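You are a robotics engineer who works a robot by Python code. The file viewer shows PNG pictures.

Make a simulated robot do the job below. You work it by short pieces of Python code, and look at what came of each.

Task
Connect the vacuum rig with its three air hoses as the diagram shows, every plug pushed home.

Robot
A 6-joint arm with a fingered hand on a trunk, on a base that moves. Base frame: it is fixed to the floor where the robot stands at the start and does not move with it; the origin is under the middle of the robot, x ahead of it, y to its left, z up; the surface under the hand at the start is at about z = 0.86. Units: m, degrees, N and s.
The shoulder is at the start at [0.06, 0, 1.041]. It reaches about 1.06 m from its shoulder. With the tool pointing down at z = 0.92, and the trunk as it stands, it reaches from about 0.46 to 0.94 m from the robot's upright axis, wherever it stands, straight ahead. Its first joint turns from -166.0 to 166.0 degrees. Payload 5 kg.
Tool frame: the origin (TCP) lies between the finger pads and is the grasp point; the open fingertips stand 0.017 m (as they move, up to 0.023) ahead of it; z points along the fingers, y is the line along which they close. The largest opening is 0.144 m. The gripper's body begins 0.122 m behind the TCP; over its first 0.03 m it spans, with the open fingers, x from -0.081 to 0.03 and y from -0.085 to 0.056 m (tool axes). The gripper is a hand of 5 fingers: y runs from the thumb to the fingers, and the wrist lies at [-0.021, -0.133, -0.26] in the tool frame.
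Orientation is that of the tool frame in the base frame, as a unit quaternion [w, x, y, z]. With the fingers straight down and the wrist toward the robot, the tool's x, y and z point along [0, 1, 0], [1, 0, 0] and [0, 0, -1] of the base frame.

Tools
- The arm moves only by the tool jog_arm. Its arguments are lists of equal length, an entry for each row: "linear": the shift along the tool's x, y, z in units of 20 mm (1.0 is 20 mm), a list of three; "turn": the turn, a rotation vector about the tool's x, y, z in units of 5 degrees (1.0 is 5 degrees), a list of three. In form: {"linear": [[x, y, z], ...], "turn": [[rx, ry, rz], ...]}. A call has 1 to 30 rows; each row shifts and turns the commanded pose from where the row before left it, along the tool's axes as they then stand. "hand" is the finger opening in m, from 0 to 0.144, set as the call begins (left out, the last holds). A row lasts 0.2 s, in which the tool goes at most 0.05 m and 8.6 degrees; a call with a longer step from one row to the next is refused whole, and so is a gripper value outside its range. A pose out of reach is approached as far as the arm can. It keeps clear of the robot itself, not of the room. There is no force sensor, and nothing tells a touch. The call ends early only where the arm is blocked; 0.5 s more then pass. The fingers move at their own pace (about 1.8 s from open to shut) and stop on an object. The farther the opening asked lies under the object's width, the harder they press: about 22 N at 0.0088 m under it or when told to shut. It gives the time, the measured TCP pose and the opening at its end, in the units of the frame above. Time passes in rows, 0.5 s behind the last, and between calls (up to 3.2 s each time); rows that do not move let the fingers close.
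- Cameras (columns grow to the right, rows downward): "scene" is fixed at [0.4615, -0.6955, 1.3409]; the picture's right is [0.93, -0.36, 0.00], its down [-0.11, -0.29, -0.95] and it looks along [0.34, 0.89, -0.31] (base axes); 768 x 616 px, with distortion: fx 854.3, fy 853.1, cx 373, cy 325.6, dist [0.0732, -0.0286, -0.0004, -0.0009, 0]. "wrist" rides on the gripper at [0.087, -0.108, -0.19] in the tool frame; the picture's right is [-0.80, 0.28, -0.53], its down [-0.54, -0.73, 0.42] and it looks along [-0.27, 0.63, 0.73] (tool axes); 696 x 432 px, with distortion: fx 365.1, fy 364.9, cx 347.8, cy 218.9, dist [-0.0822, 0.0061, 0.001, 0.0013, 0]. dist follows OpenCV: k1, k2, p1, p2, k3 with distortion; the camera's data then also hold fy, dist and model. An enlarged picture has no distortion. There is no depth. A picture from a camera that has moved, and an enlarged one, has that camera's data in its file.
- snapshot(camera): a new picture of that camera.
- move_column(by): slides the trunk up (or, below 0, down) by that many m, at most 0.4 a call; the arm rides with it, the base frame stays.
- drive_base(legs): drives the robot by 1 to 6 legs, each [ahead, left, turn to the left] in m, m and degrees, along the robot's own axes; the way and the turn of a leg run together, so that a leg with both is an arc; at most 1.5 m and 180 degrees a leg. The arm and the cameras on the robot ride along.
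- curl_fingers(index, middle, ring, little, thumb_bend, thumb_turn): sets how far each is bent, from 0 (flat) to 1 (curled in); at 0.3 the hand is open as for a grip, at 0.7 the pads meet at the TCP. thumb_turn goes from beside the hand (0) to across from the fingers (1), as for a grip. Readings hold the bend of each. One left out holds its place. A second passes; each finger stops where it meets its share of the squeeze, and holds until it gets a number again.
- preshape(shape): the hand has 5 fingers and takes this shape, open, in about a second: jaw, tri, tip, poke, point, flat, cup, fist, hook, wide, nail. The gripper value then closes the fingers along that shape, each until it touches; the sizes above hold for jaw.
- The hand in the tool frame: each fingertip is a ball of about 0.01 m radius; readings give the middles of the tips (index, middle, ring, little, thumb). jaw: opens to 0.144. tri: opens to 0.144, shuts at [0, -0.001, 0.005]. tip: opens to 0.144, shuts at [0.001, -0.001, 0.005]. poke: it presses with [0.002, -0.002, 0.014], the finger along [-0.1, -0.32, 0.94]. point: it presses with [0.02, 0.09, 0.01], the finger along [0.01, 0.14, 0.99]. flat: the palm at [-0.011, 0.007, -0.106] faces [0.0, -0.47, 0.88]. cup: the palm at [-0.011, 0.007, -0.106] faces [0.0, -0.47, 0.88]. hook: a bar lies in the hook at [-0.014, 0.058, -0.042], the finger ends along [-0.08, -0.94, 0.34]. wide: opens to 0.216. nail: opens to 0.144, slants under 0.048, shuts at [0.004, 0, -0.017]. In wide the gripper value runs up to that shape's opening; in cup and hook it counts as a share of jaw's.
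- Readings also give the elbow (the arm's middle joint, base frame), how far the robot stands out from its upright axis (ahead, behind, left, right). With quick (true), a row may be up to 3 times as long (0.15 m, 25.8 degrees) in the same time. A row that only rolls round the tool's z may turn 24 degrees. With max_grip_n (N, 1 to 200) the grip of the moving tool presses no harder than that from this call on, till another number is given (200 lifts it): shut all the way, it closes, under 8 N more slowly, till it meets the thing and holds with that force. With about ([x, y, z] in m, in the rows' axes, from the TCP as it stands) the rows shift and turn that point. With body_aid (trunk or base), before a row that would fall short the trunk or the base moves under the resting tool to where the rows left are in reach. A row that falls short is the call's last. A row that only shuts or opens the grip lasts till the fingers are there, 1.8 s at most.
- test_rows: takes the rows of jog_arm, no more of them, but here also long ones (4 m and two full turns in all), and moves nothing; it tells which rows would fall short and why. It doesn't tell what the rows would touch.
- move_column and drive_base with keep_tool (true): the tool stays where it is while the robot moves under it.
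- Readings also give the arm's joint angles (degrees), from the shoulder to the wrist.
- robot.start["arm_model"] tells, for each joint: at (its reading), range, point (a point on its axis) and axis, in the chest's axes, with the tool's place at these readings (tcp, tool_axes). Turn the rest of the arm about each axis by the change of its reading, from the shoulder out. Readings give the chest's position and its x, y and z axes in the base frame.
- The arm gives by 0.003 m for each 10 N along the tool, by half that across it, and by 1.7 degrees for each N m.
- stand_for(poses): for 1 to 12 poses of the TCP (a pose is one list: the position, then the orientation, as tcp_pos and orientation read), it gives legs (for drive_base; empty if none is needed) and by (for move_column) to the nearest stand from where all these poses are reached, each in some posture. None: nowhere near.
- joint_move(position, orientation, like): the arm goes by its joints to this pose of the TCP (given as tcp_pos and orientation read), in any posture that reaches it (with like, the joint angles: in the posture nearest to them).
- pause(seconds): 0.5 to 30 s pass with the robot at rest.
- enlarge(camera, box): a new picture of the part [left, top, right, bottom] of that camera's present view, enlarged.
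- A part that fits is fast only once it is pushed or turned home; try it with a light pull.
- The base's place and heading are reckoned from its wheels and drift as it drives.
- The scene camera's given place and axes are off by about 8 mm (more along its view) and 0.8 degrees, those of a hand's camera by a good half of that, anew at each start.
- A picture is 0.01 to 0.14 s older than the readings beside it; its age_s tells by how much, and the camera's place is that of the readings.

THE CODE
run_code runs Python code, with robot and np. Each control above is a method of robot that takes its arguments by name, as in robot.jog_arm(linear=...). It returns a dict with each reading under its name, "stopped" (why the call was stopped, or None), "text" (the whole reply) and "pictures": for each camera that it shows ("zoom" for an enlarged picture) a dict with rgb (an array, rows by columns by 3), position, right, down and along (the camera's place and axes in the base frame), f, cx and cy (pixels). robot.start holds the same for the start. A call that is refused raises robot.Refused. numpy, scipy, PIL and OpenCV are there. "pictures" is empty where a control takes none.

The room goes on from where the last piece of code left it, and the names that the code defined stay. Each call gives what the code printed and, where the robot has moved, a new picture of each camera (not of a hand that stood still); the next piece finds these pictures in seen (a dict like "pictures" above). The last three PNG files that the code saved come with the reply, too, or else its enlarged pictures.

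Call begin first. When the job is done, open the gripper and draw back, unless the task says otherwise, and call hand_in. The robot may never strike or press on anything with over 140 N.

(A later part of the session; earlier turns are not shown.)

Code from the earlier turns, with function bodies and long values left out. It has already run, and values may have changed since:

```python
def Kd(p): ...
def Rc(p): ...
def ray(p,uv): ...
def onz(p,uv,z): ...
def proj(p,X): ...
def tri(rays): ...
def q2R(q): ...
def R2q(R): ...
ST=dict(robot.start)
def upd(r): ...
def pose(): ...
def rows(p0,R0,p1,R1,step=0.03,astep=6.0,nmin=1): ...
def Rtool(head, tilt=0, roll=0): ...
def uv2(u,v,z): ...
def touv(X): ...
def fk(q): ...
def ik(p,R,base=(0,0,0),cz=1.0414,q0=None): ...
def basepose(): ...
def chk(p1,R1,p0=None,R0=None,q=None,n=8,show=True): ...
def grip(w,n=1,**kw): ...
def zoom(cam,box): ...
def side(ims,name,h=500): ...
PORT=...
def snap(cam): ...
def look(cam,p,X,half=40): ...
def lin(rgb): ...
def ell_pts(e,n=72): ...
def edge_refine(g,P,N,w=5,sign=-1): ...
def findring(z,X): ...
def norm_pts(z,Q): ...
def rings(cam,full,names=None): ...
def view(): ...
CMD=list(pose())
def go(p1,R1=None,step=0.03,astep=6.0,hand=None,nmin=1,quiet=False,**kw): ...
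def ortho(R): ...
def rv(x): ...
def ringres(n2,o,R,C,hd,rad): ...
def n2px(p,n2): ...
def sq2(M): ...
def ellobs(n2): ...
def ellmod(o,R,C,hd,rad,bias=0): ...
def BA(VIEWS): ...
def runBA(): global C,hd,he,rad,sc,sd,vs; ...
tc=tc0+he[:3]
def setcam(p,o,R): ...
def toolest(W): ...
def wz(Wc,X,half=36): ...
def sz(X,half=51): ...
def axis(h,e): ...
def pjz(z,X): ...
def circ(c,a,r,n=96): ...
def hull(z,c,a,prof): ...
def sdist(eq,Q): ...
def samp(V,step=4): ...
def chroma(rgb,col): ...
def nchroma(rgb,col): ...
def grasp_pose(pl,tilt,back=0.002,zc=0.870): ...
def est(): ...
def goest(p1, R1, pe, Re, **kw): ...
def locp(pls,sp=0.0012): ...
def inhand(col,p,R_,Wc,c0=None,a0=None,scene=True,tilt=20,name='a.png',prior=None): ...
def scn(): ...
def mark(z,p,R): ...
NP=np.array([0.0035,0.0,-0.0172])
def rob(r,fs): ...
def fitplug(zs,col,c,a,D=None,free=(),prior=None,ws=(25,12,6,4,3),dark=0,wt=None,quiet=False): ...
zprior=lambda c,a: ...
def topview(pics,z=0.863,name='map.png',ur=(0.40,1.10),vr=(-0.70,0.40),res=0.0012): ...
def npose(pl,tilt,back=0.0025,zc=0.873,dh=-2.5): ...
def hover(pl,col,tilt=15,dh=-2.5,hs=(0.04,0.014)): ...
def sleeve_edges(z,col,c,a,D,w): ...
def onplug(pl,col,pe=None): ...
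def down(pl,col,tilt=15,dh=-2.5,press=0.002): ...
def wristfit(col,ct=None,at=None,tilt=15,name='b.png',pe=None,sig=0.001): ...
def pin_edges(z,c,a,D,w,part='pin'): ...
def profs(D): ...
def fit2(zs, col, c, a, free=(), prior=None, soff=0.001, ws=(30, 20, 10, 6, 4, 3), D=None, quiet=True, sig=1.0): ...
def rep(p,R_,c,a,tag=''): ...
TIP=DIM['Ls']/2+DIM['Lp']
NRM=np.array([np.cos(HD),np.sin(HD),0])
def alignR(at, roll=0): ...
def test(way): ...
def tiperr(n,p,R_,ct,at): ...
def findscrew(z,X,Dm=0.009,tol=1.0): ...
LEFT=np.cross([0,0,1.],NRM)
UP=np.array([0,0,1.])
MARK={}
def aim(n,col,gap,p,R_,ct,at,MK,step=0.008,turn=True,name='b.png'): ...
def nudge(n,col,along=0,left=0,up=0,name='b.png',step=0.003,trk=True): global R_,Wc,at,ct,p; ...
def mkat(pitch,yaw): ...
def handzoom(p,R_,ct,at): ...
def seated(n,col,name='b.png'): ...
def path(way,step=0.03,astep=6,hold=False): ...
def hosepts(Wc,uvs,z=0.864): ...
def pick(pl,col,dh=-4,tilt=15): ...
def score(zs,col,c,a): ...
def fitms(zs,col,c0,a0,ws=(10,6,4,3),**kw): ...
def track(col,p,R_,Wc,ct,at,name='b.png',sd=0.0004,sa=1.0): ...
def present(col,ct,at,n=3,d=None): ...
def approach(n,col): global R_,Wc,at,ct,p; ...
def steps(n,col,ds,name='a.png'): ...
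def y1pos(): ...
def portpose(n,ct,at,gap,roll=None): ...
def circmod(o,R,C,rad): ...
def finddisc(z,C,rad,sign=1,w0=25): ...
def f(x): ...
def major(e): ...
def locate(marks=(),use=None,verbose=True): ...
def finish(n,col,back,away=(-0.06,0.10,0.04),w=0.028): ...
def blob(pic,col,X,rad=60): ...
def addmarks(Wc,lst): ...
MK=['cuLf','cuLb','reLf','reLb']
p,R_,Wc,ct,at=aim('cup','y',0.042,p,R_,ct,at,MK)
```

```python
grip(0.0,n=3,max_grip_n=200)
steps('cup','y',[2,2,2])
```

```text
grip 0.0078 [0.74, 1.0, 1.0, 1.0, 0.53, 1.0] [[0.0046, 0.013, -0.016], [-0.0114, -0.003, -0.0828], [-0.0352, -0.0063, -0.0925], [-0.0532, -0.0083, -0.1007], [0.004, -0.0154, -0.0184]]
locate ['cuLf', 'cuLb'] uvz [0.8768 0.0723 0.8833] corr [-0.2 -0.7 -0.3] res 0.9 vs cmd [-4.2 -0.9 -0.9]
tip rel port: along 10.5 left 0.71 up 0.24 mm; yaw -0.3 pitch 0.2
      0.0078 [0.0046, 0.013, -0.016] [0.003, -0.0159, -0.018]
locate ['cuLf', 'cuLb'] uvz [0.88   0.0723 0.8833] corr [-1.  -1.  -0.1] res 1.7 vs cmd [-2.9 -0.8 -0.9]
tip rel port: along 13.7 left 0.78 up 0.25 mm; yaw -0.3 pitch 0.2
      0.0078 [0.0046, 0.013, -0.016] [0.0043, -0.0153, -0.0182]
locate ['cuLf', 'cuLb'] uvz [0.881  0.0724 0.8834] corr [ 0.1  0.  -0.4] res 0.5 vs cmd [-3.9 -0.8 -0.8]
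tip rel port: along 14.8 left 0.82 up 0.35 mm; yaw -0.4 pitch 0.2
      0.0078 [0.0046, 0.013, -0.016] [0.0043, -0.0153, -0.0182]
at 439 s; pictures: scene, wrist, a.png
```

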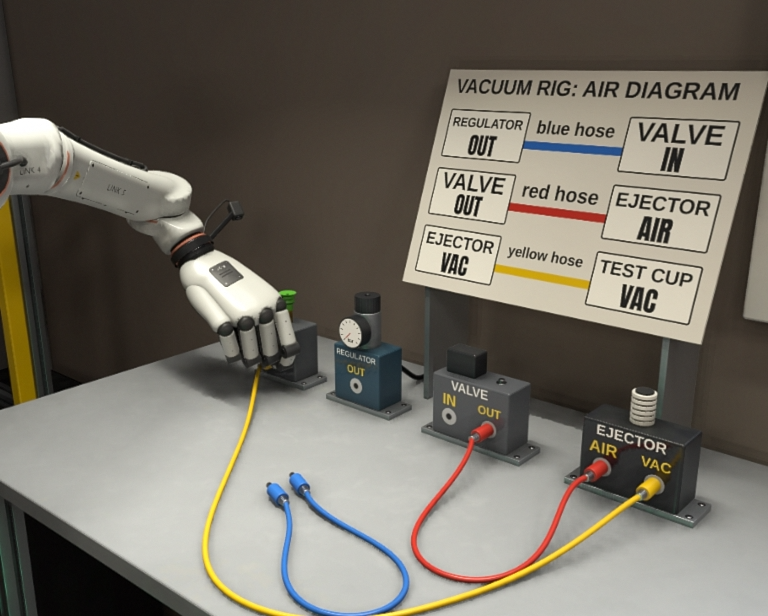

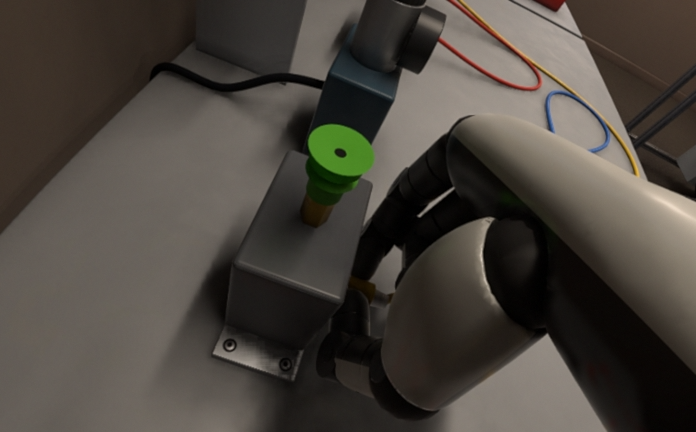

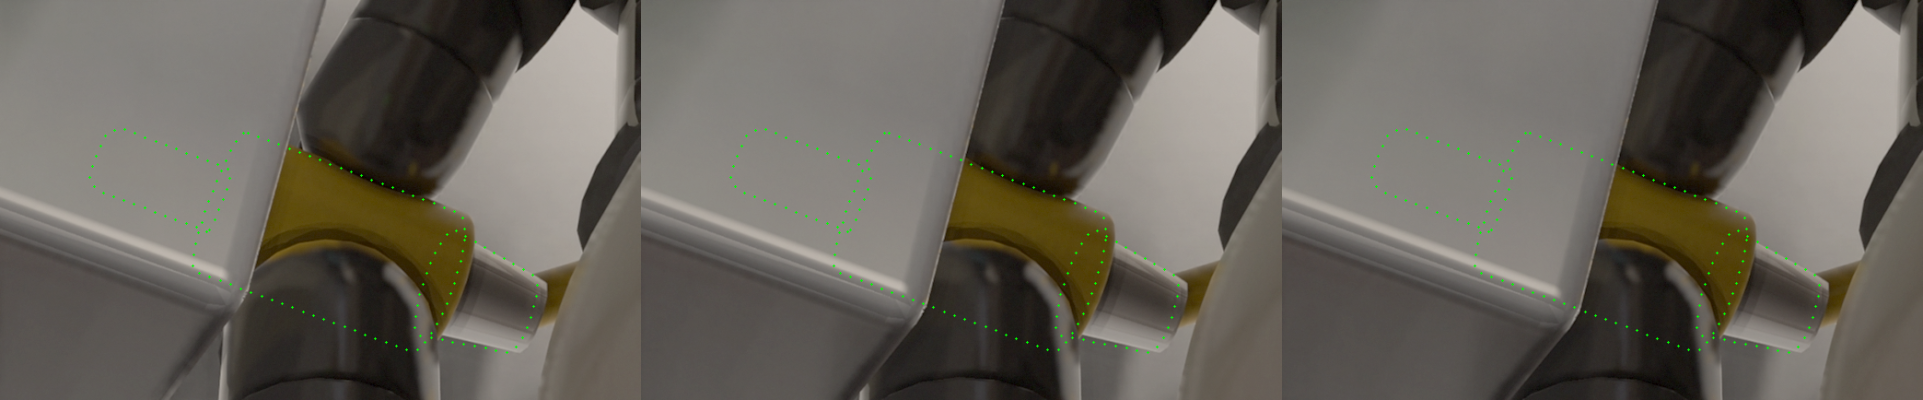

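```python
steps('cup','y',[1.5,1.5])
```

```text
locate ['cuLf', 'cuLb'] uvz [0.8815 0.0721 0.8834] corr [ 0.1 -0.7 -0.1] res 0.7 vs cmd [-4.9 -1.1 -0.9]
tip rel port: along 15.2 left 0.53 up 0.28 mm; yaw -0.4 pitch 0.2
      0.0078 [0.0046, 0.013, -0.016] [0.0029, -0.0158, -0.0174]
locate ['cuLf', 'cuLb'] uvz [0.883  0.0722 0.8837] corr [ 1.6 -0.2 -0.3] res 1.9 vs cmd [-4.9 -1.  -0.6]
tip rel port: along 16.8 left 0.51 up 0.60 mm; yaw -0.6 pitch 0.2
      0.0078 [0.0046, 0.013, -0.016] [0.0011, -0.0164, -0.0183]
at 442 s; pictures: scene, wrist, a.png
```

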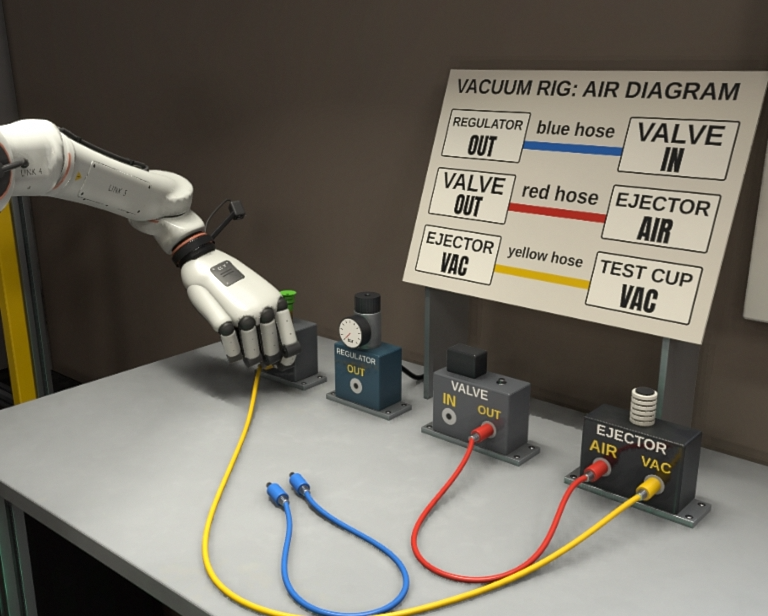

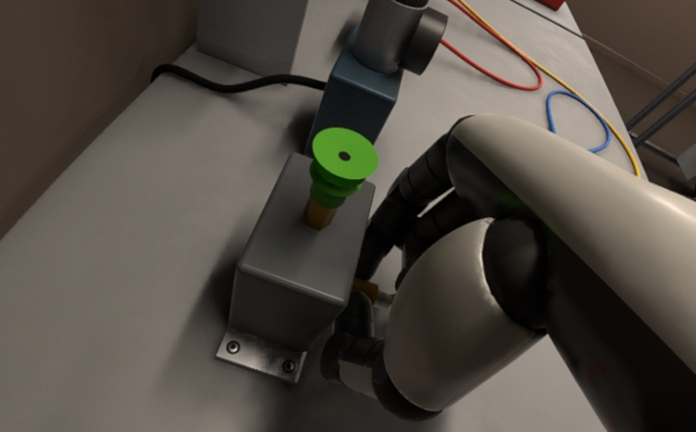

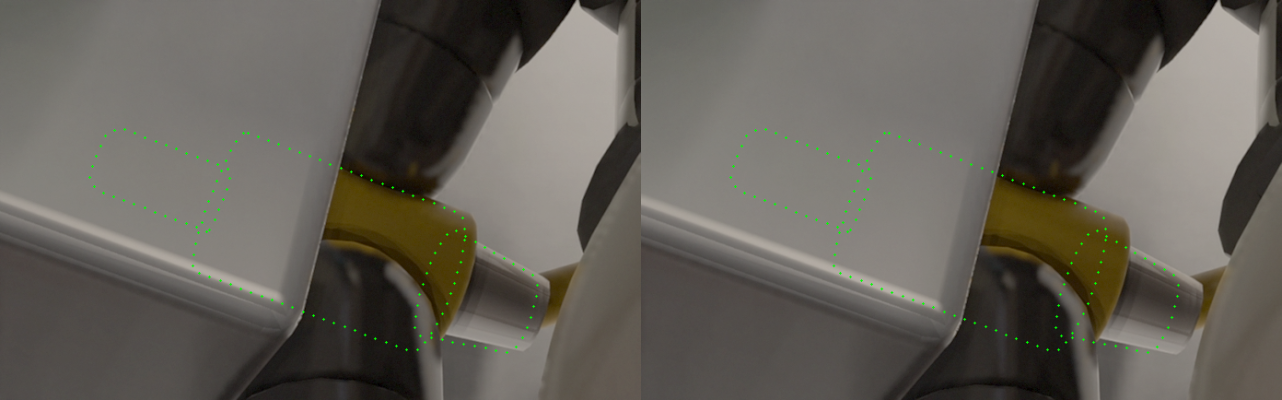

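```python
finish('cup','y',6.0,away=(-0.08,-0.05,0.05))
```

```text
locate ['cuLf', 'cuLb'] uvz [0.8815 0.0719 0.8838] corr [ 0.5 -0.8  0.3] res 1.0 vs cmd [-0.5 -1.2 -0.5]
tip rel port: along 15.3 left 0.42 up 0.61 mm; yaw -0.3 pitch -0.0
      0.007 [0.0046, 0.013, -0.016] [0.0029, -0.0151, -0.018]
locate ['cuLf', 'cuLb'] uvz [0.8807 0.0723 0.8837] corr [ 0.4 -0.8 -0.3] res 0.9 vs cmd [ 0.8 -0.9 -0.5]
tip rel port: along 14.5 left 0.84 up 0.60 mm; yaw -0.1 pitch 0.1
      0.0074 [0.0046, 0.013, -0.016] [0.0039, -0.015, -0.0177]
locate ['cuLf', 'cuLb'] uvz [0.8808 0.0721 0.8837] corr [ 0.4 -0.8 -0.3] res 1.0 vs cmd [-0.9 -1.  -0.5]
tip rel port: along 14.6 left 0.71 up 0.60 mm; yaw -0.1 pitch 0.1
      0.0074 [0.0048, 0.0135, -0.0161] [0.0032, -0.0163, -0.0174]
grip 0.0296 [0.71, 0.93, 0.95, 0.96, 0.48, 1.0] [[0.0035, 0.0255, -0.0157], [-0.0134, -0.0055, -0.067], [-0.0348, -0.0101, -0.0787], [-0.0521, -0.0106, -0.0877], [0.0028, -0.0256, -0.018]]
go: uvz [0.8752 0.0721 0.8878] err mm [-0.5 -1.1 -2.5] deg [-0.3  -0.16 -0.13] w 0.0296 cz 1.0384
go: uvz [0.8505 0.0731 0.9495] err mm [-0.3 -0.1 -0.8] deg [-0.09 -0.22 -0.1 ] w 0.0296 cz 1.0384
go: uvz [0.7675 0.0227 0.9999] err mm [-3.2 -0.4 -0.4] deg [-0.1  -0.22  0.01] w 0.0296 cz 1.0382
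cup gap to face 0.32 mm left -0.03 up -0.01
at 451 s; pictures: scene, wrist, a.png, b.png
```

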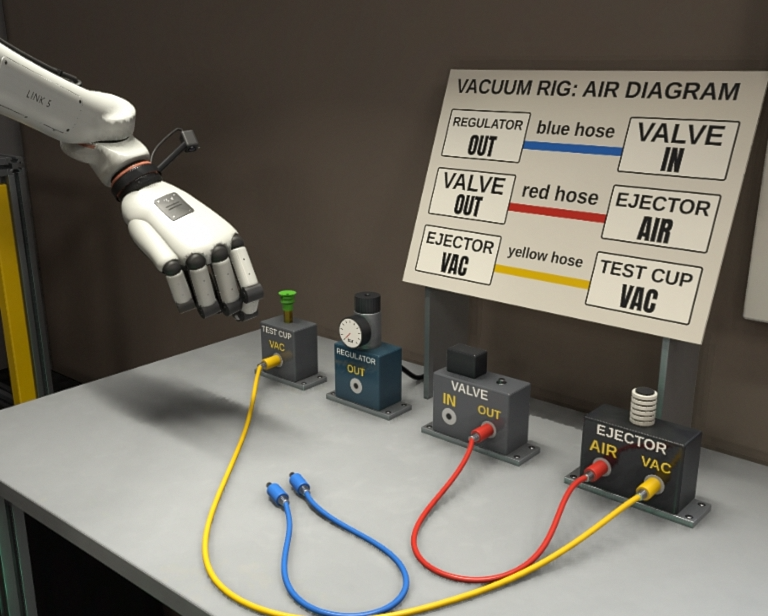

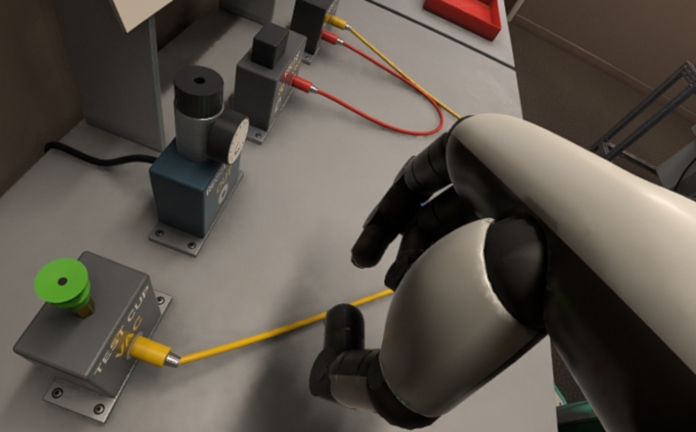

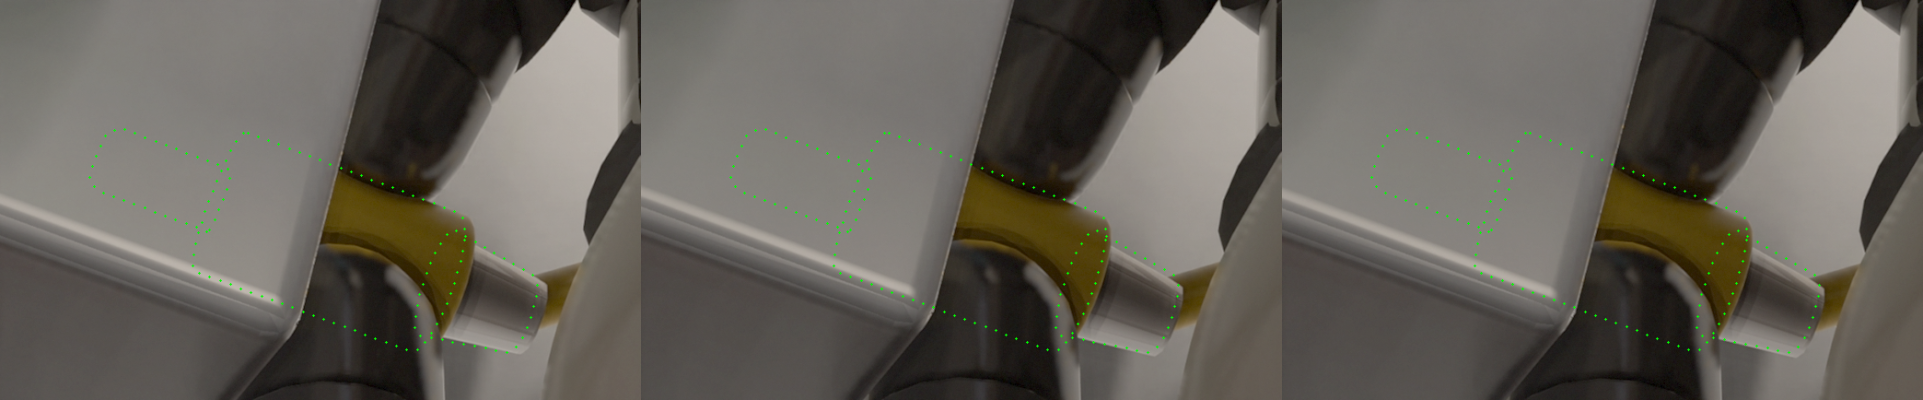

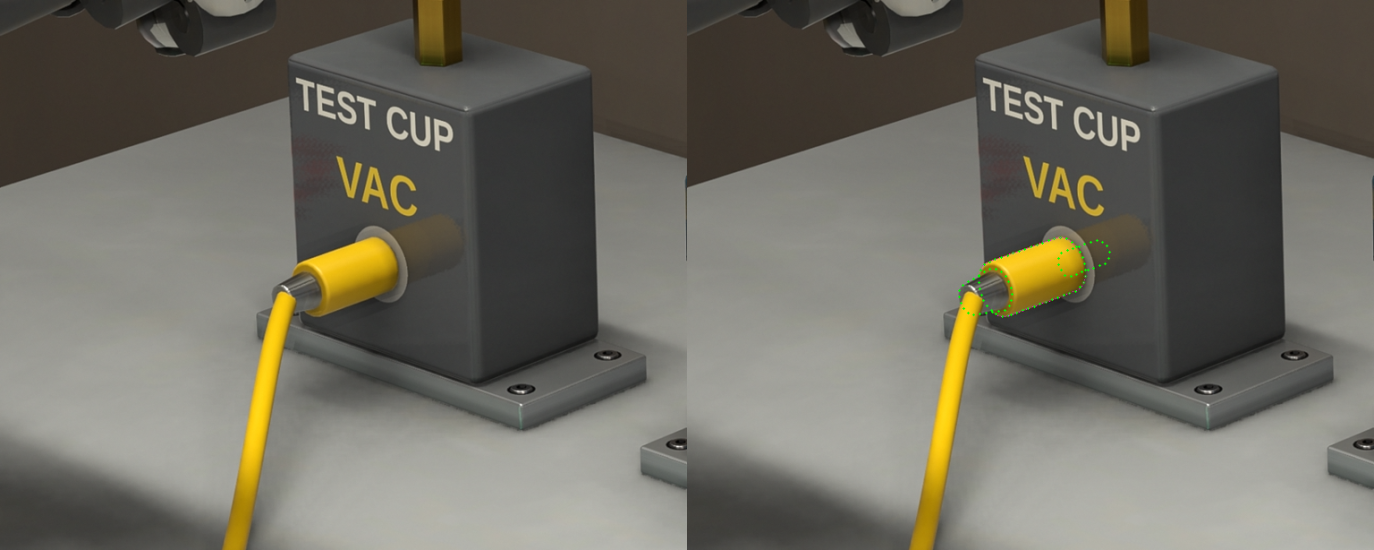

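```python
print(NP,TIP,tc)
topview([scn()],ur=(0.45,0.95),vr=(-0.6,0.15),res=0.0007)
```

```text
[ 0.0035  0.     -0.0172] 0.026779999999999998 [ 0.0854 -0.1067 -0.1907]
at 451 s; pictures: map.png
```

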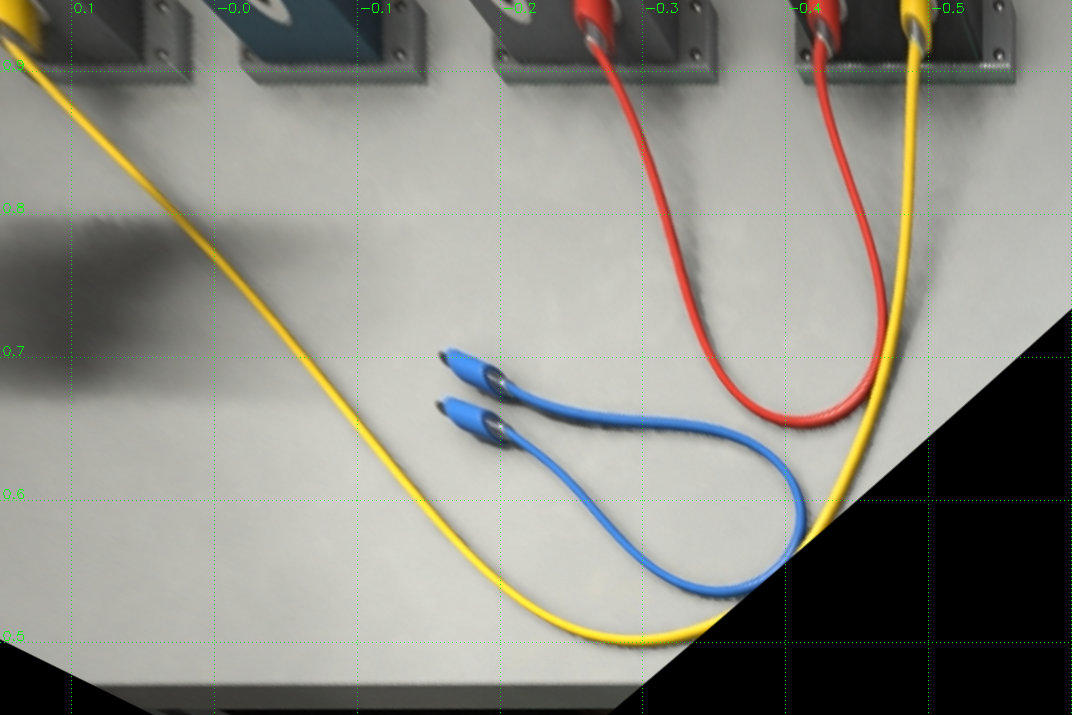

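```python
P=uv2(0.660,-0.255,0.863)
R=Rtool(108,0);g=P-R@NP;g[2]=0.8555
print(touv(CMD[0]))
path([(uv2(0.72,-0.12,0.98),Rtool(55,-5)),(uv2(0.68,-0.22,0.96),Rtool(90,-8)),(g+[0,0,0.05],R)])
```

```text
[0.7707 0.0232 1.0003]
  ik [-11.  11.   0. 104. -63.  76.  69.] 0.0
  ik [  7.  -2.   0. 123. -46.  37.  36.] 0.0
  ik [ 25.   0.   0. 128.  26.  20. -47.] 0.0
go: uvz [ 0.7183 -0.1216  0.9783] err mm [-1.7 -1.6 -1.7] deg [0.14 0.15 0.23] w 0.0296 cz 1.0382
go: uvz [ 0.6786 -0.223   0.9599] err mm [-1.4 -3.  -0.1] deg [-0.02  0.19 -0.09] w 0.0296 cz 1.0394
go: uvz [ 0.6575 -0.2605  0.9059] err mm [-1.9 -2.   0.4] deg [-0.05  0.36 -0.27] w 0.0296 cz 1.0394
at 456 s; pictures: scene, wrist
```

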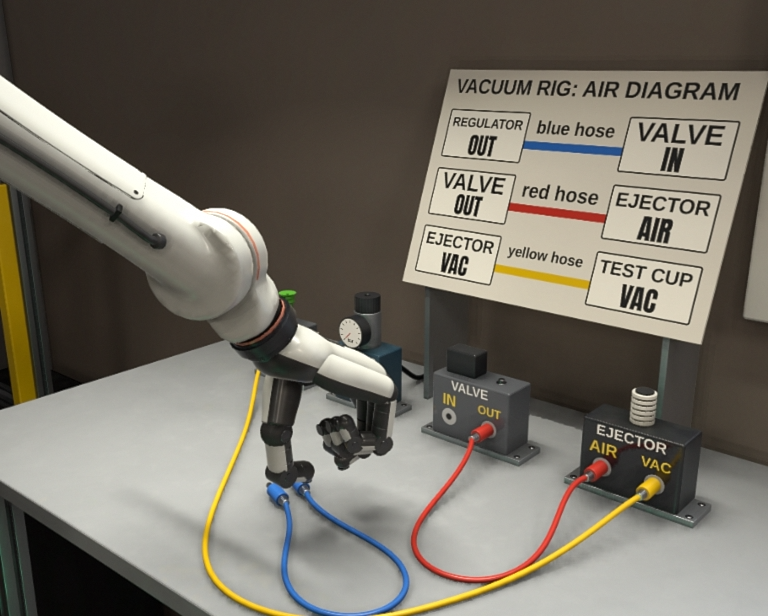

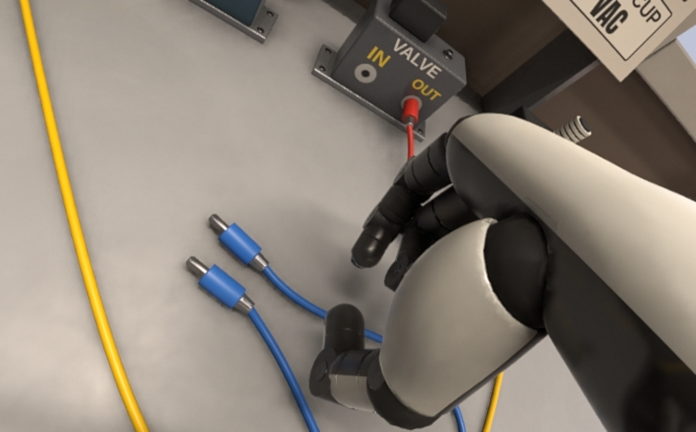

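```python
p,R_,Wc=est()
for uv_ in [(280,285),(300,301),(318,312),(372,335),(270,340),(290,380)]:
    print(uv_,touv(onz(Wc,uv_,0.863)))
print(touv(p+R_@NP))
topview([Wc],ur=(0.55,0.80),vr=(-0.35,-0.1),res=0.0004)
```

```text
(280, 285) [ 0.6657 -0.2306  0.863 ]
(300, 301) [ 0.6597 -0.248   0.863 ]
(318, 312) [ 0.6565 -0.2635  0.863 ]
(372, 335) [ 0.6535 -0.3121  0.863 ]
(270, 340) [ 0.6274 -0.2337  0.863 ]
(290, 380) [ 0.6068 -0.2534  0.863 ]
[ 0.6577 -0.2567  0.9232]
at 456 s; pictures: map.png
```

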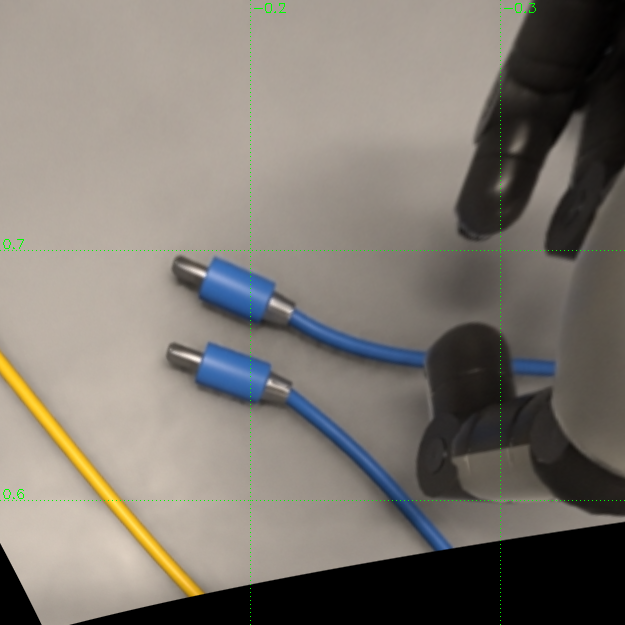

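```python
grip(0.02,n=3)
P=uv2(0.657,-0.262,0.863);R=Rtool(108,0);g=P-R@NP;g[2]=0.8555
p,R_,Wc=est()
goest(g+[0,0,0.012],R,p,R_,step=0.012)
go(g,R,step=0.004)
grip(0,n=3,max_grip_n=5)
p,R_,Wc=est()
side([wz(Wc,P)['rgb'],sz(P)['rgb']],'a.png',450)
```

```text
grip 0.0207 [0.72, 0.93, 0.95, 0.96, 0.49, 1.0] [[0.0042, 0.0215, -0.0159], [-0.012, -0.0052, -0.0661], [-0.0357, -0.0105, -0.079], [-0.0515, -0.0119, -0.0887], [0.003, -0.021, -0.0182]]
go: uvz [ 0.6589 -0.264   0.8678] err mm [2.5 1.4 0.3] deg [-0.26 -0.25  0.23] w 0.0207 cz 1.0394
go: uvz [ 0.6586 -0.2621  0.8549] err mm [ 2.3  3.4 -0.6] deg [-0.26 -0.25  0.23] w 0.0207 cz 1.0394
grip 0.0 [0.75, 0.97, 0.98, 0.99, 0.56, 1.0] [[0.0057, 0.0082, -0.0153], [-0.0116, -0.0051, -0.0755], [-0.0355, -0.01, -0.0866], [-0.0523, -0.0098, -0.0943], [0.0025, -0.0131, -0.0165]]
at 462 s; pictures: scene, wrist, a.png
```

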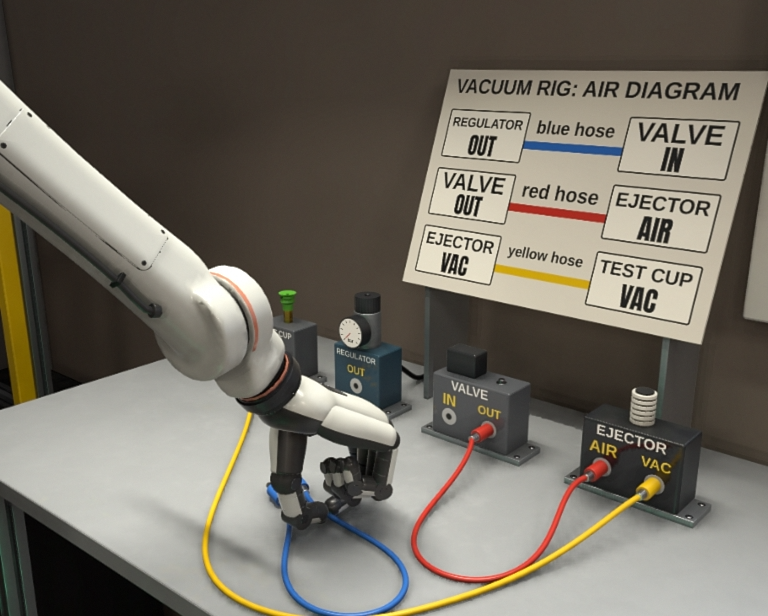

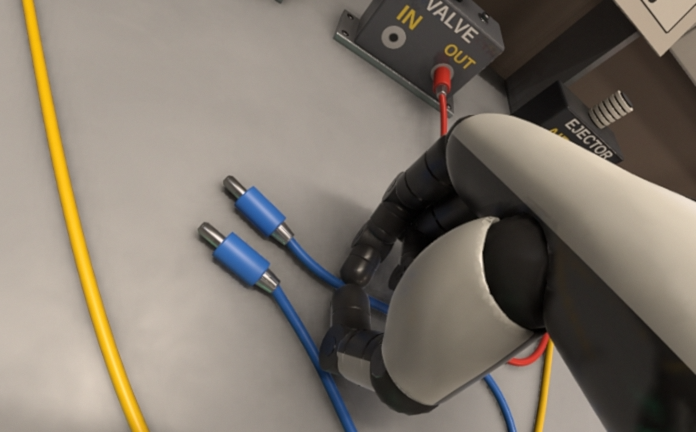

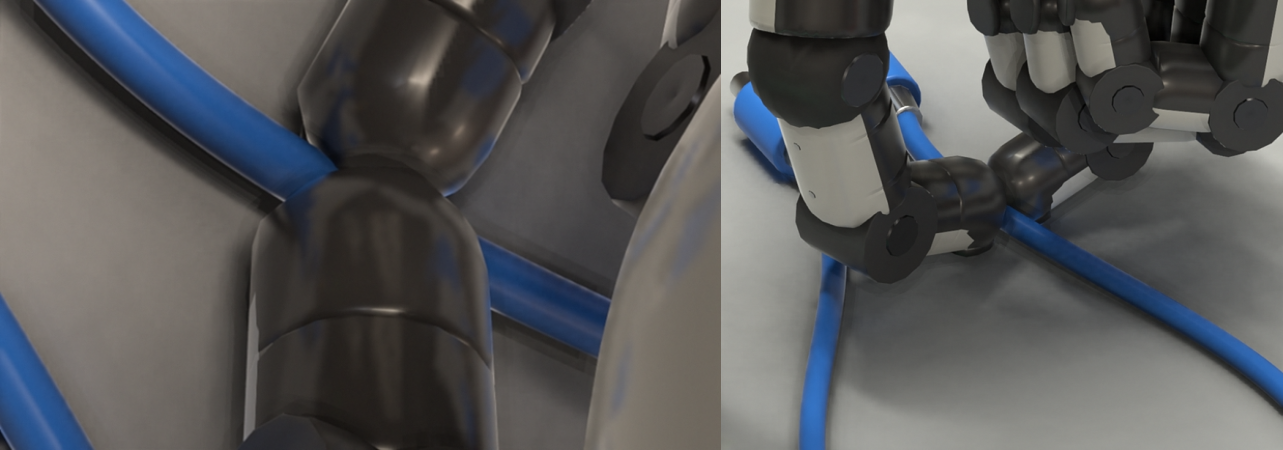

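```python
go(CMD[0]+uv2(0.02,0.0,0.002),step=0.006)
go(CMD[0]+uv2(0.025,0.005,0.0),step=0.006)
print(ST['joint angles'])
p,R_,Wc=est()
topview([Wc,scn()],ur=(0.55,0.85),vr=(-0.42,-0.05),res=0.0006)
```

```text
go: uvz [ 0.6789 -0.2626  0.8587] err mm [2.5 2.8 1.2] deg [-0.26 -0.25  0.23] w 0.0 cz 1.0394
go: uvz [ 0.7043 -0.258   0.8566] err mm [ 2.9  2.5 -0.9] deg [-0.31 -0.15  0.23] w 0.0 cz 1.0394
[22.2, 11.0, 0.0, 123.8, 38.3, 13.2, -54.6]
at 465 s; pictures: scene, wrist, map.png
```

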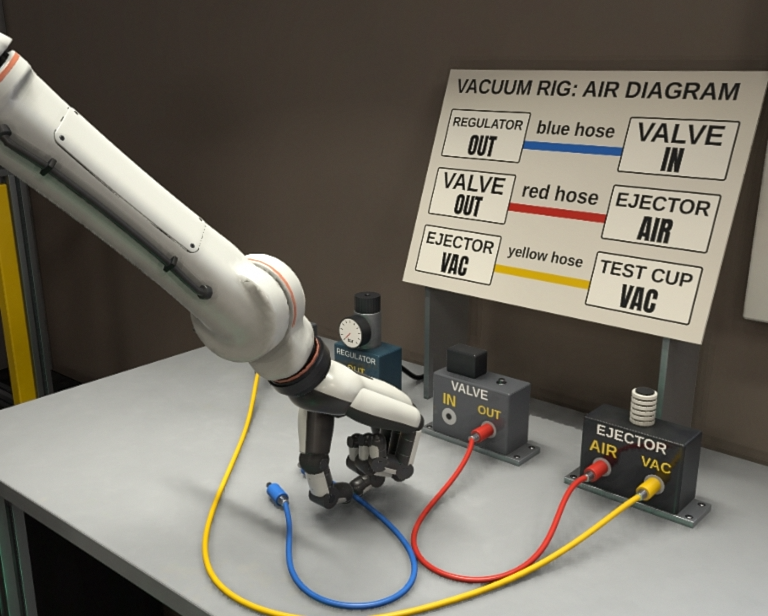

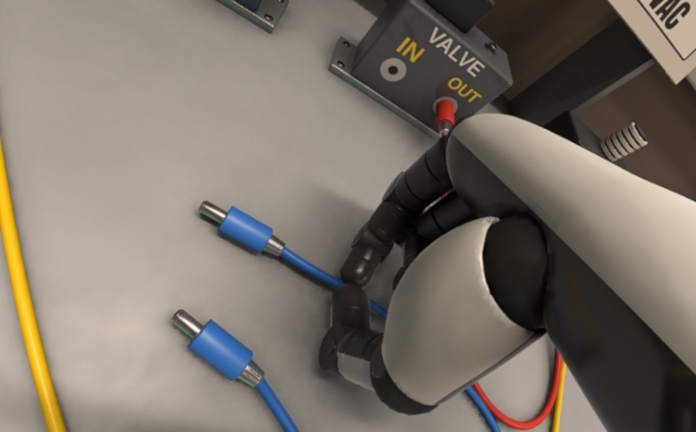

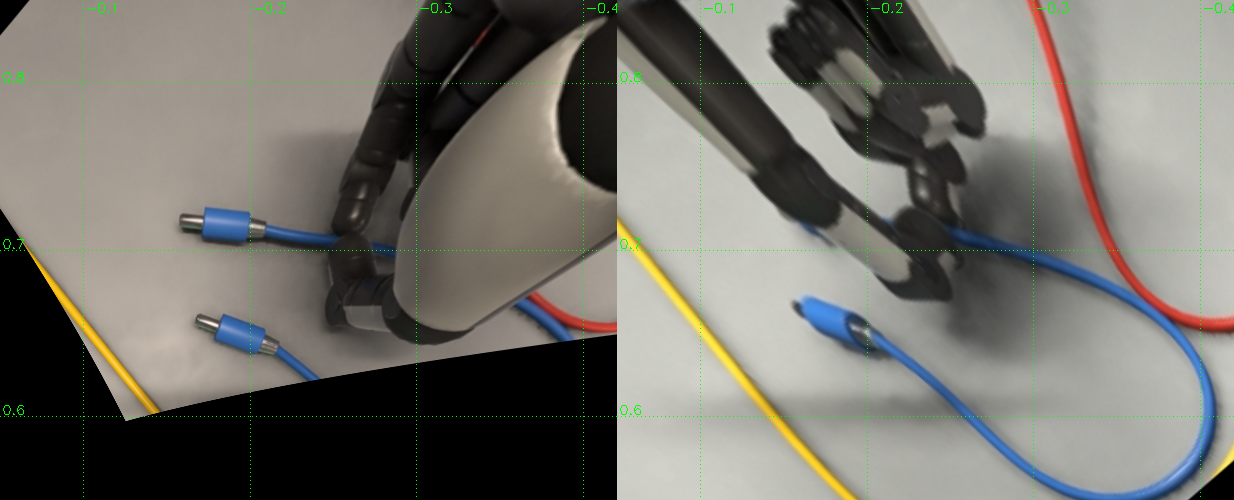

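```python
grip(0.027,n=3)
go(CMD[0]+uv2(-0.01,0.02,0.05),Rtool(112,0),step=0.012)
upd(robot.pause(seconds=0.5))
p,R_,Wc=est()
X1=onz(Wc,blob(Wc,'b',uv2(0.713,-0.19,0.868),30),0.868);X2=onz(Wc,blob(Wc,'b',uv2(0.648,-0.19,0.868),30),0.868)
c,a,E,ims=fitplug([wz(Wc,X1)],'b',X1,axis(np.radians(113),0),prior=zprior,ws=(30,20,10,6,4));pl1=(c,a)
c,a,E,ims2=fitplug([wz(Wc,X2)],'b',X2,axis(np.radians(97),0),prior=zprior,ws=(30,20,10,6,4));pl2=(c,a)
side(ims+ims2,'a.png',400)
for pl in (pl1,pl2):
    print(touv(pl[0]),np.degrees(np.arctan2(pl[1][1],pl[1][0])))
    g,R=npose(pl,15,dh=-3);chk(g+[0,0,0.04],R,n=3);chk(g,R,n=1)
```

```text
grip 0.0283 [0.71, 0.93, 0.95, 0.96, 0.48, 1.0] [[0.003, 0.0244, -0.0165], [-0.0127, -0.0061, -0.0673], [-0.0364, -0.01, -0.0792], [-0.0523, -0.0107, -0.088], [0.0034, -0.0253, -0.0182]]
go: uvz [ 0.6933 -0.2376  0.9079] err mm [1.9 2.8 0.4] deg [-0.2  -0.11  0.02] w 0.0283 cz 1.0394
plug uvz [ 0.7124 -0.1841  0.8691] head 100.7 elev 0.2 {} n [134] medres 0.33
plug uvz [ 0.6488 -0.1923  0.8683] head 97.9 elev 0.2 {} n [151] medres 0.11
[ 0.7124 -0.1841  0.8691] 100.70145349802885
[ 20.   5.   0. 125.  31.  20. -44.] 0.0
[ 19.   5.   0. 126.  37.  18. -43.] 0.0
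[ 18.   5.   0. 127.  45.  17. -42.] 0.0
[ 18.  10.   0. 128.  69.  13. -65.] 0.0
[ 0.6488 -0.1923  0.8683] 97.94521913218664
[ 22.   2.   0. 128.  32.  20. -46.] 0.0
[ 22.  -1.   0. 132.  40.  18. -46.] 0.0
[ 22.  -4.   0. 137.  50.  16. -48.] 0.0
[ 22.   2.   0. 139.  79.  13. -76.] 0.0
at 469 s; pictures: scene, wrist, a.png
```

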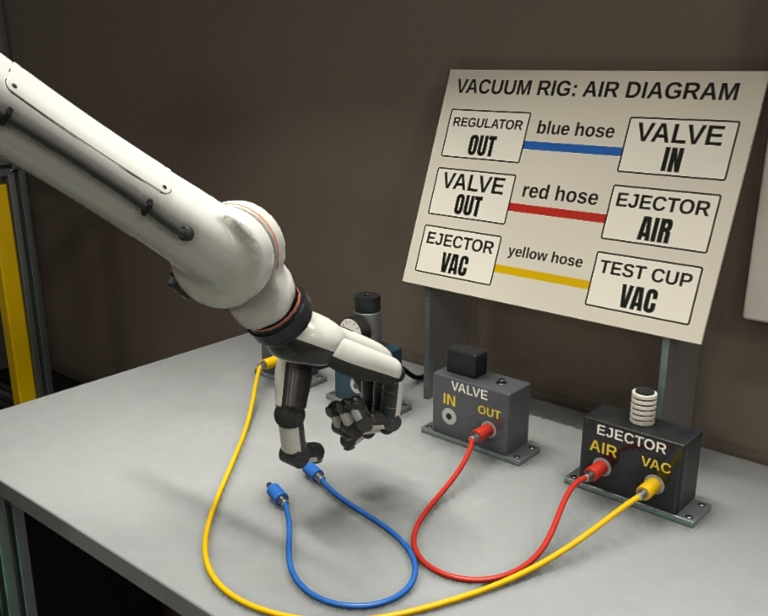

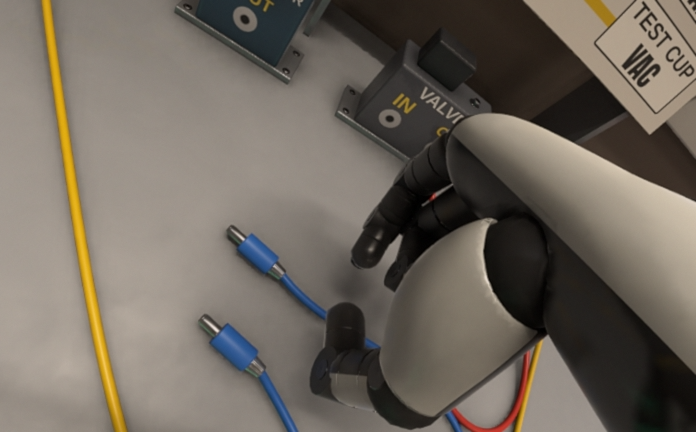

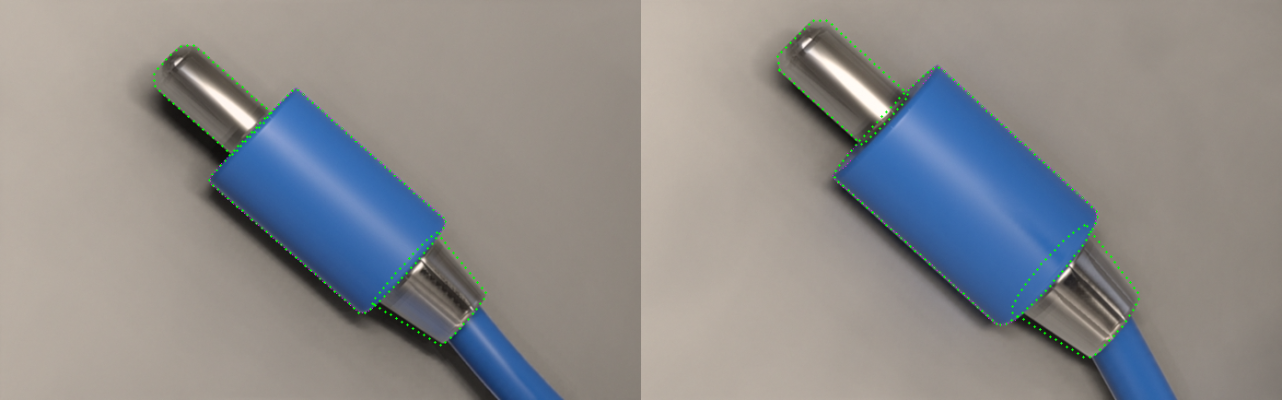

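```python
pl=pl1
g,R=npose(pl,15,dh=-3)
path([(g+[0,0,0.05],R)],step=0.015,astep=4)
pl=hover(pl,'b',dh=-3)
print(ST['joint angles'])
```

```text
ik [ 18.   4.   0. 126.  41.  18. -38.] 0.0
go: uvz [ 0.7141 -0.1824  0.9073] err mm [2.6 3.  1.8] deg [ 0.16 -0.22  0.14] w 0.0283 cz 1.0394
plug uvz [ 0.7122 -0.1855  0.8688] head 100.9 elev -0.1 {} n [95] medres 0.44
  off [-0.2 -0.  39.4]
plug uvz [ 0.7128 -0.1834  0.8688] head 100.9 elev 0.1 {} n [113] medres 0.31
  off [-0.5  0.4 14.1]
[18.4, 8.1, 0.0, 128.1, 60.6, 14.3, -56.9]
at 472 s; pictures: scene, wrist, a.png
```

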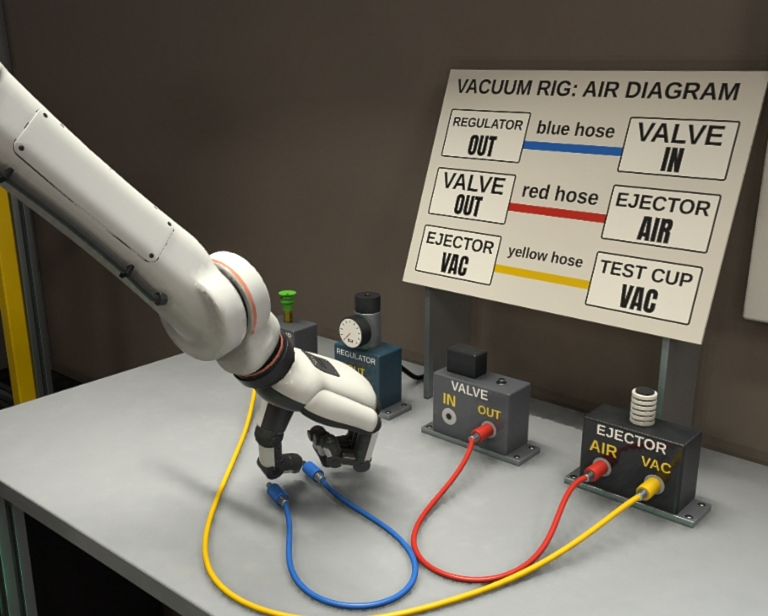

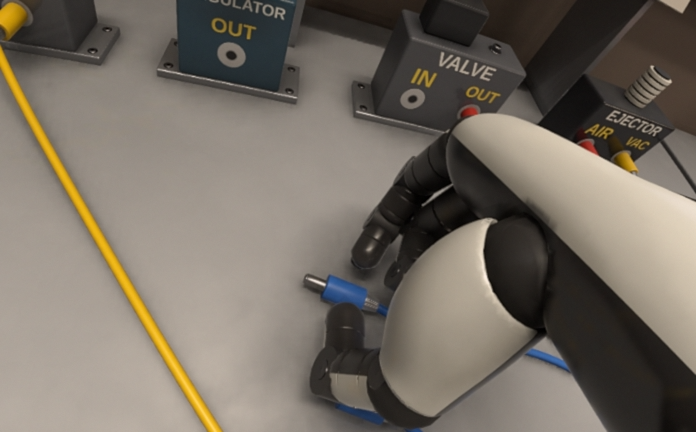

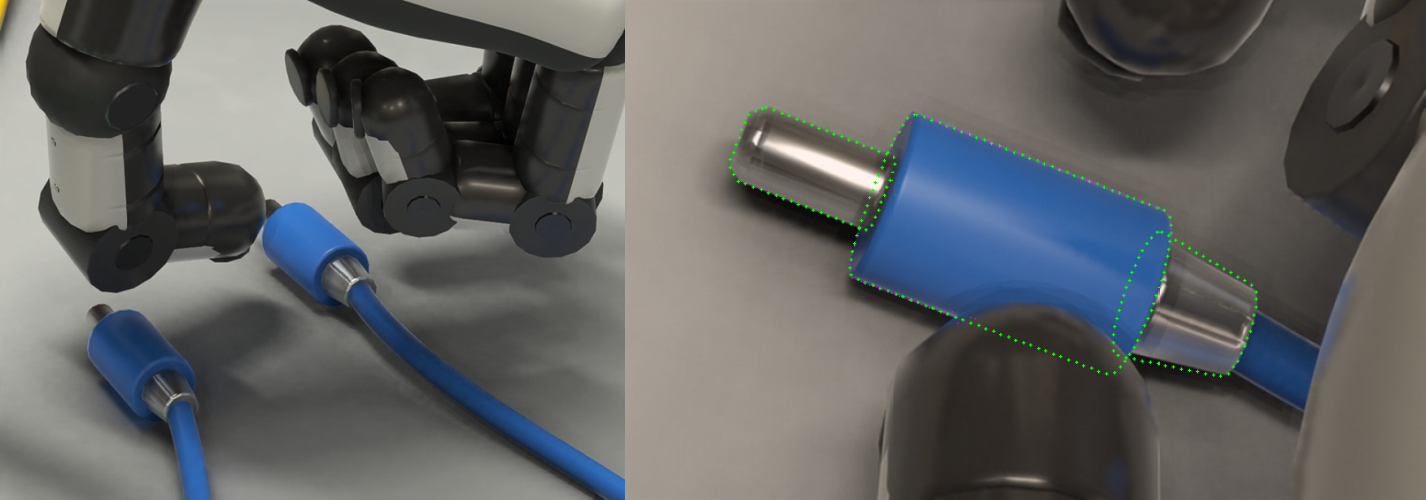

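```python
go(CMD[0]+[0,0,0.025],step=0.012)
P=uv2(0.695,-0.248,0.863);R=Rtool(106,-4);g=P-R@NP;g[2]=0.8555
chk(g+[0,0,0.04],R,n=2);chk(g+uv2(0.03,0.008,0),R,n=2)
go(g+[0,0,0.04],R,step=0.015,astep=4)
grip(0.02,n=3)
p,R_,Wc=est()
print(touv(p+R_@NP))
topview([Wc,scn()],ur=(0.60,0.80),vr=(-0.35,-0.1),res=0.0004)
```

```text
go: uvz [ 0.7123 -0.1851  0.8929] err mm [ 0.9  1.7 -1.6] deg [-0.1  -0.18 -0.19] w 0.0283 cz 1.0394
[ 19.   5.   0. 125.  24.  15. -30.] 0.0
[ 19.   5.   0. 125.   1.  15. -17.] 0.0
[ 18.   9.   0. 124.  27.  12. -31.] 0.0
[ 17.  13.   0. 122.  -4.  10.  -7.] 0.0
go: uvz [ 0.6955 -0.2499  0.8952] err mm [ 1.5  2.7 -0.3] deg [ 0.24 -0.27  0.11] w 0.0283 cz 1.0394
grip 0.0191 [0.72, 0.93, 0.95, 0.96, 0.49, 1.0] [[0.0051, 0.0208, -0.0161], [-0.0123, -0.0056, -0.0681], [-0.0353, -0.0096, -0.0787], [-0.0517, -0.0109, -0.0885], [0.0029, -0.021, -0.0179]]
[ 0.6956 -0.2458  0.9121]
at 477 s; pictures: scene, wrist, map.png
```

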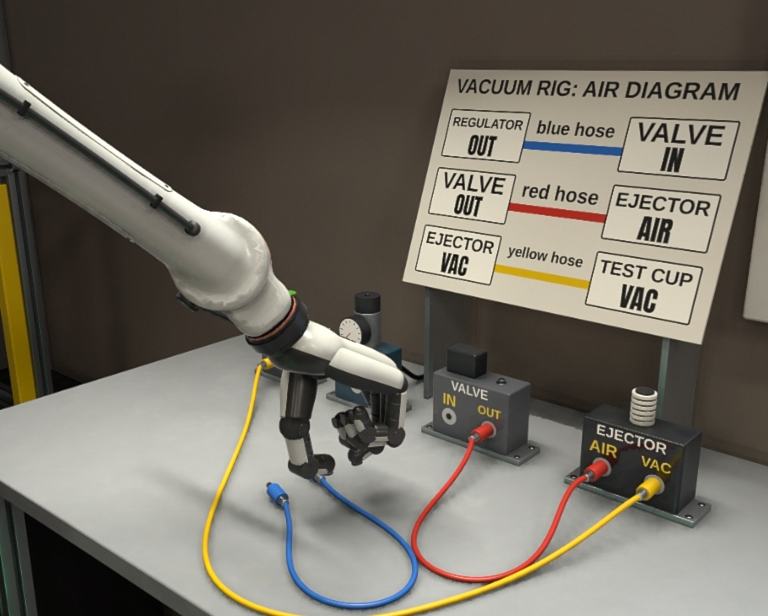

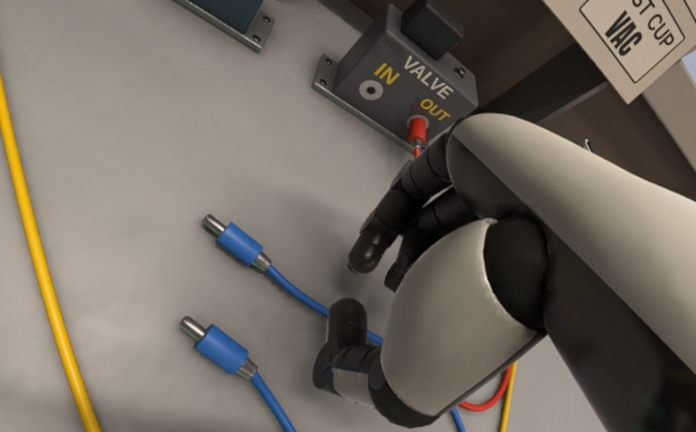

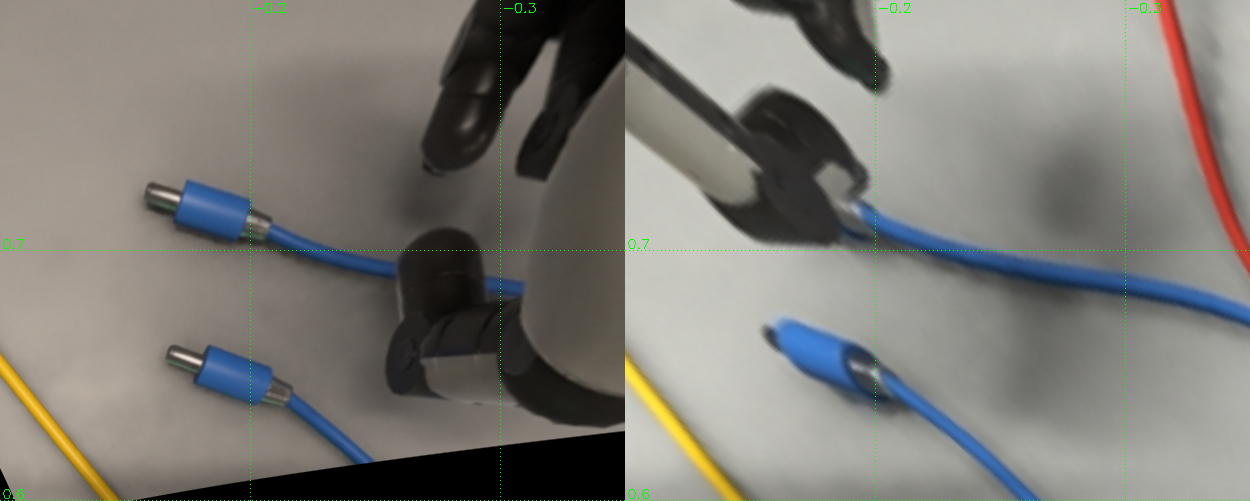

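```python
P=uv2(0.6935,-0.25,0.863);R=Rtool(112,0);g=P-R@NP;g[2]=0.8555
chk(g,R,n=1);chk(g+uv2(0.035,0.008,0),R,n=1)
goest(g+[0,0,0.012],R,p,R_,step=0.012)
p,R_,Wc=est();goest(g,R,p,R_,step=0.004)
grip(0,n=3,max_grip_n=5)
go(CMD[0]+uv2(0.035,0.008,0.001),step=0.006)
A=sz(CMD[0])['rgb']
grip(0.027,n=3)
go(CMD[0]+uv2(-0.0,0.02,0.05),Rtool(112,5),step=0.012)
upd(robot.pause(seconds=0.5))
p,R_,Wc=est()
topview([Wc,scn()],ur=(0.55,0.85),vr=(-0.42,-0.05),res=0.0006)
```

```text
[ 23.  11.   0. 125.  46.  16. -68.] 0.0
[ 21.  14.   0. 120.  38.  15. -57.] 0.0
go: uvz [ 0.6936 -0.2539  0.8655] err mm [ 0.4 -0.5 -2. ] deg [-0.26  0.25 -0.24] w 0.02 cz 1.0394
go: uvz [ 0.6929 -0.2544  0.8561] err mm [-0.2 -0.9  0.6] deg [0.   0.   0.27] w 0.02 cz 1.0394
grip 0.0001 [0.75, 0.95, 0.97, 0.98, 0.56, 1.0] [[0.0053, 0.008, -0.0144], [-0.0121, -0.0052, -0.0726], [-0.0349, -0.0105, -0.0835], [-0.0505, -0.0109, -0.0917], [0.0024, -0.012, -0.0178]]
go: uvz [ 0.7285 -0.2458  0.8574] err mm [ 0.4 -0.3  0.9] deg [0.05 0.16 0.27] w 0.0001 cz 1.0394
grip 0.0269 [0.72, 0.93, 0.95, 0.96, 0.48, 1.0] [[0.004, 0.0242, -0.0157], [-0.0118, -0.0044, -0.0668], [-0.0362, -0.0097, -0.0776], [-0.0507, -0.0121, -0.0879], [0.0032, -0.0251, -0.0167]]
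go: uvz [ 0.7281 -0.226   0.9089] err mm [-0.  -0.5  2.4] deg [-0.03 -0.24  0.35] w 0.0269 cz 1.0394
at 486 s; pictures: scene, wrist, map.png
```

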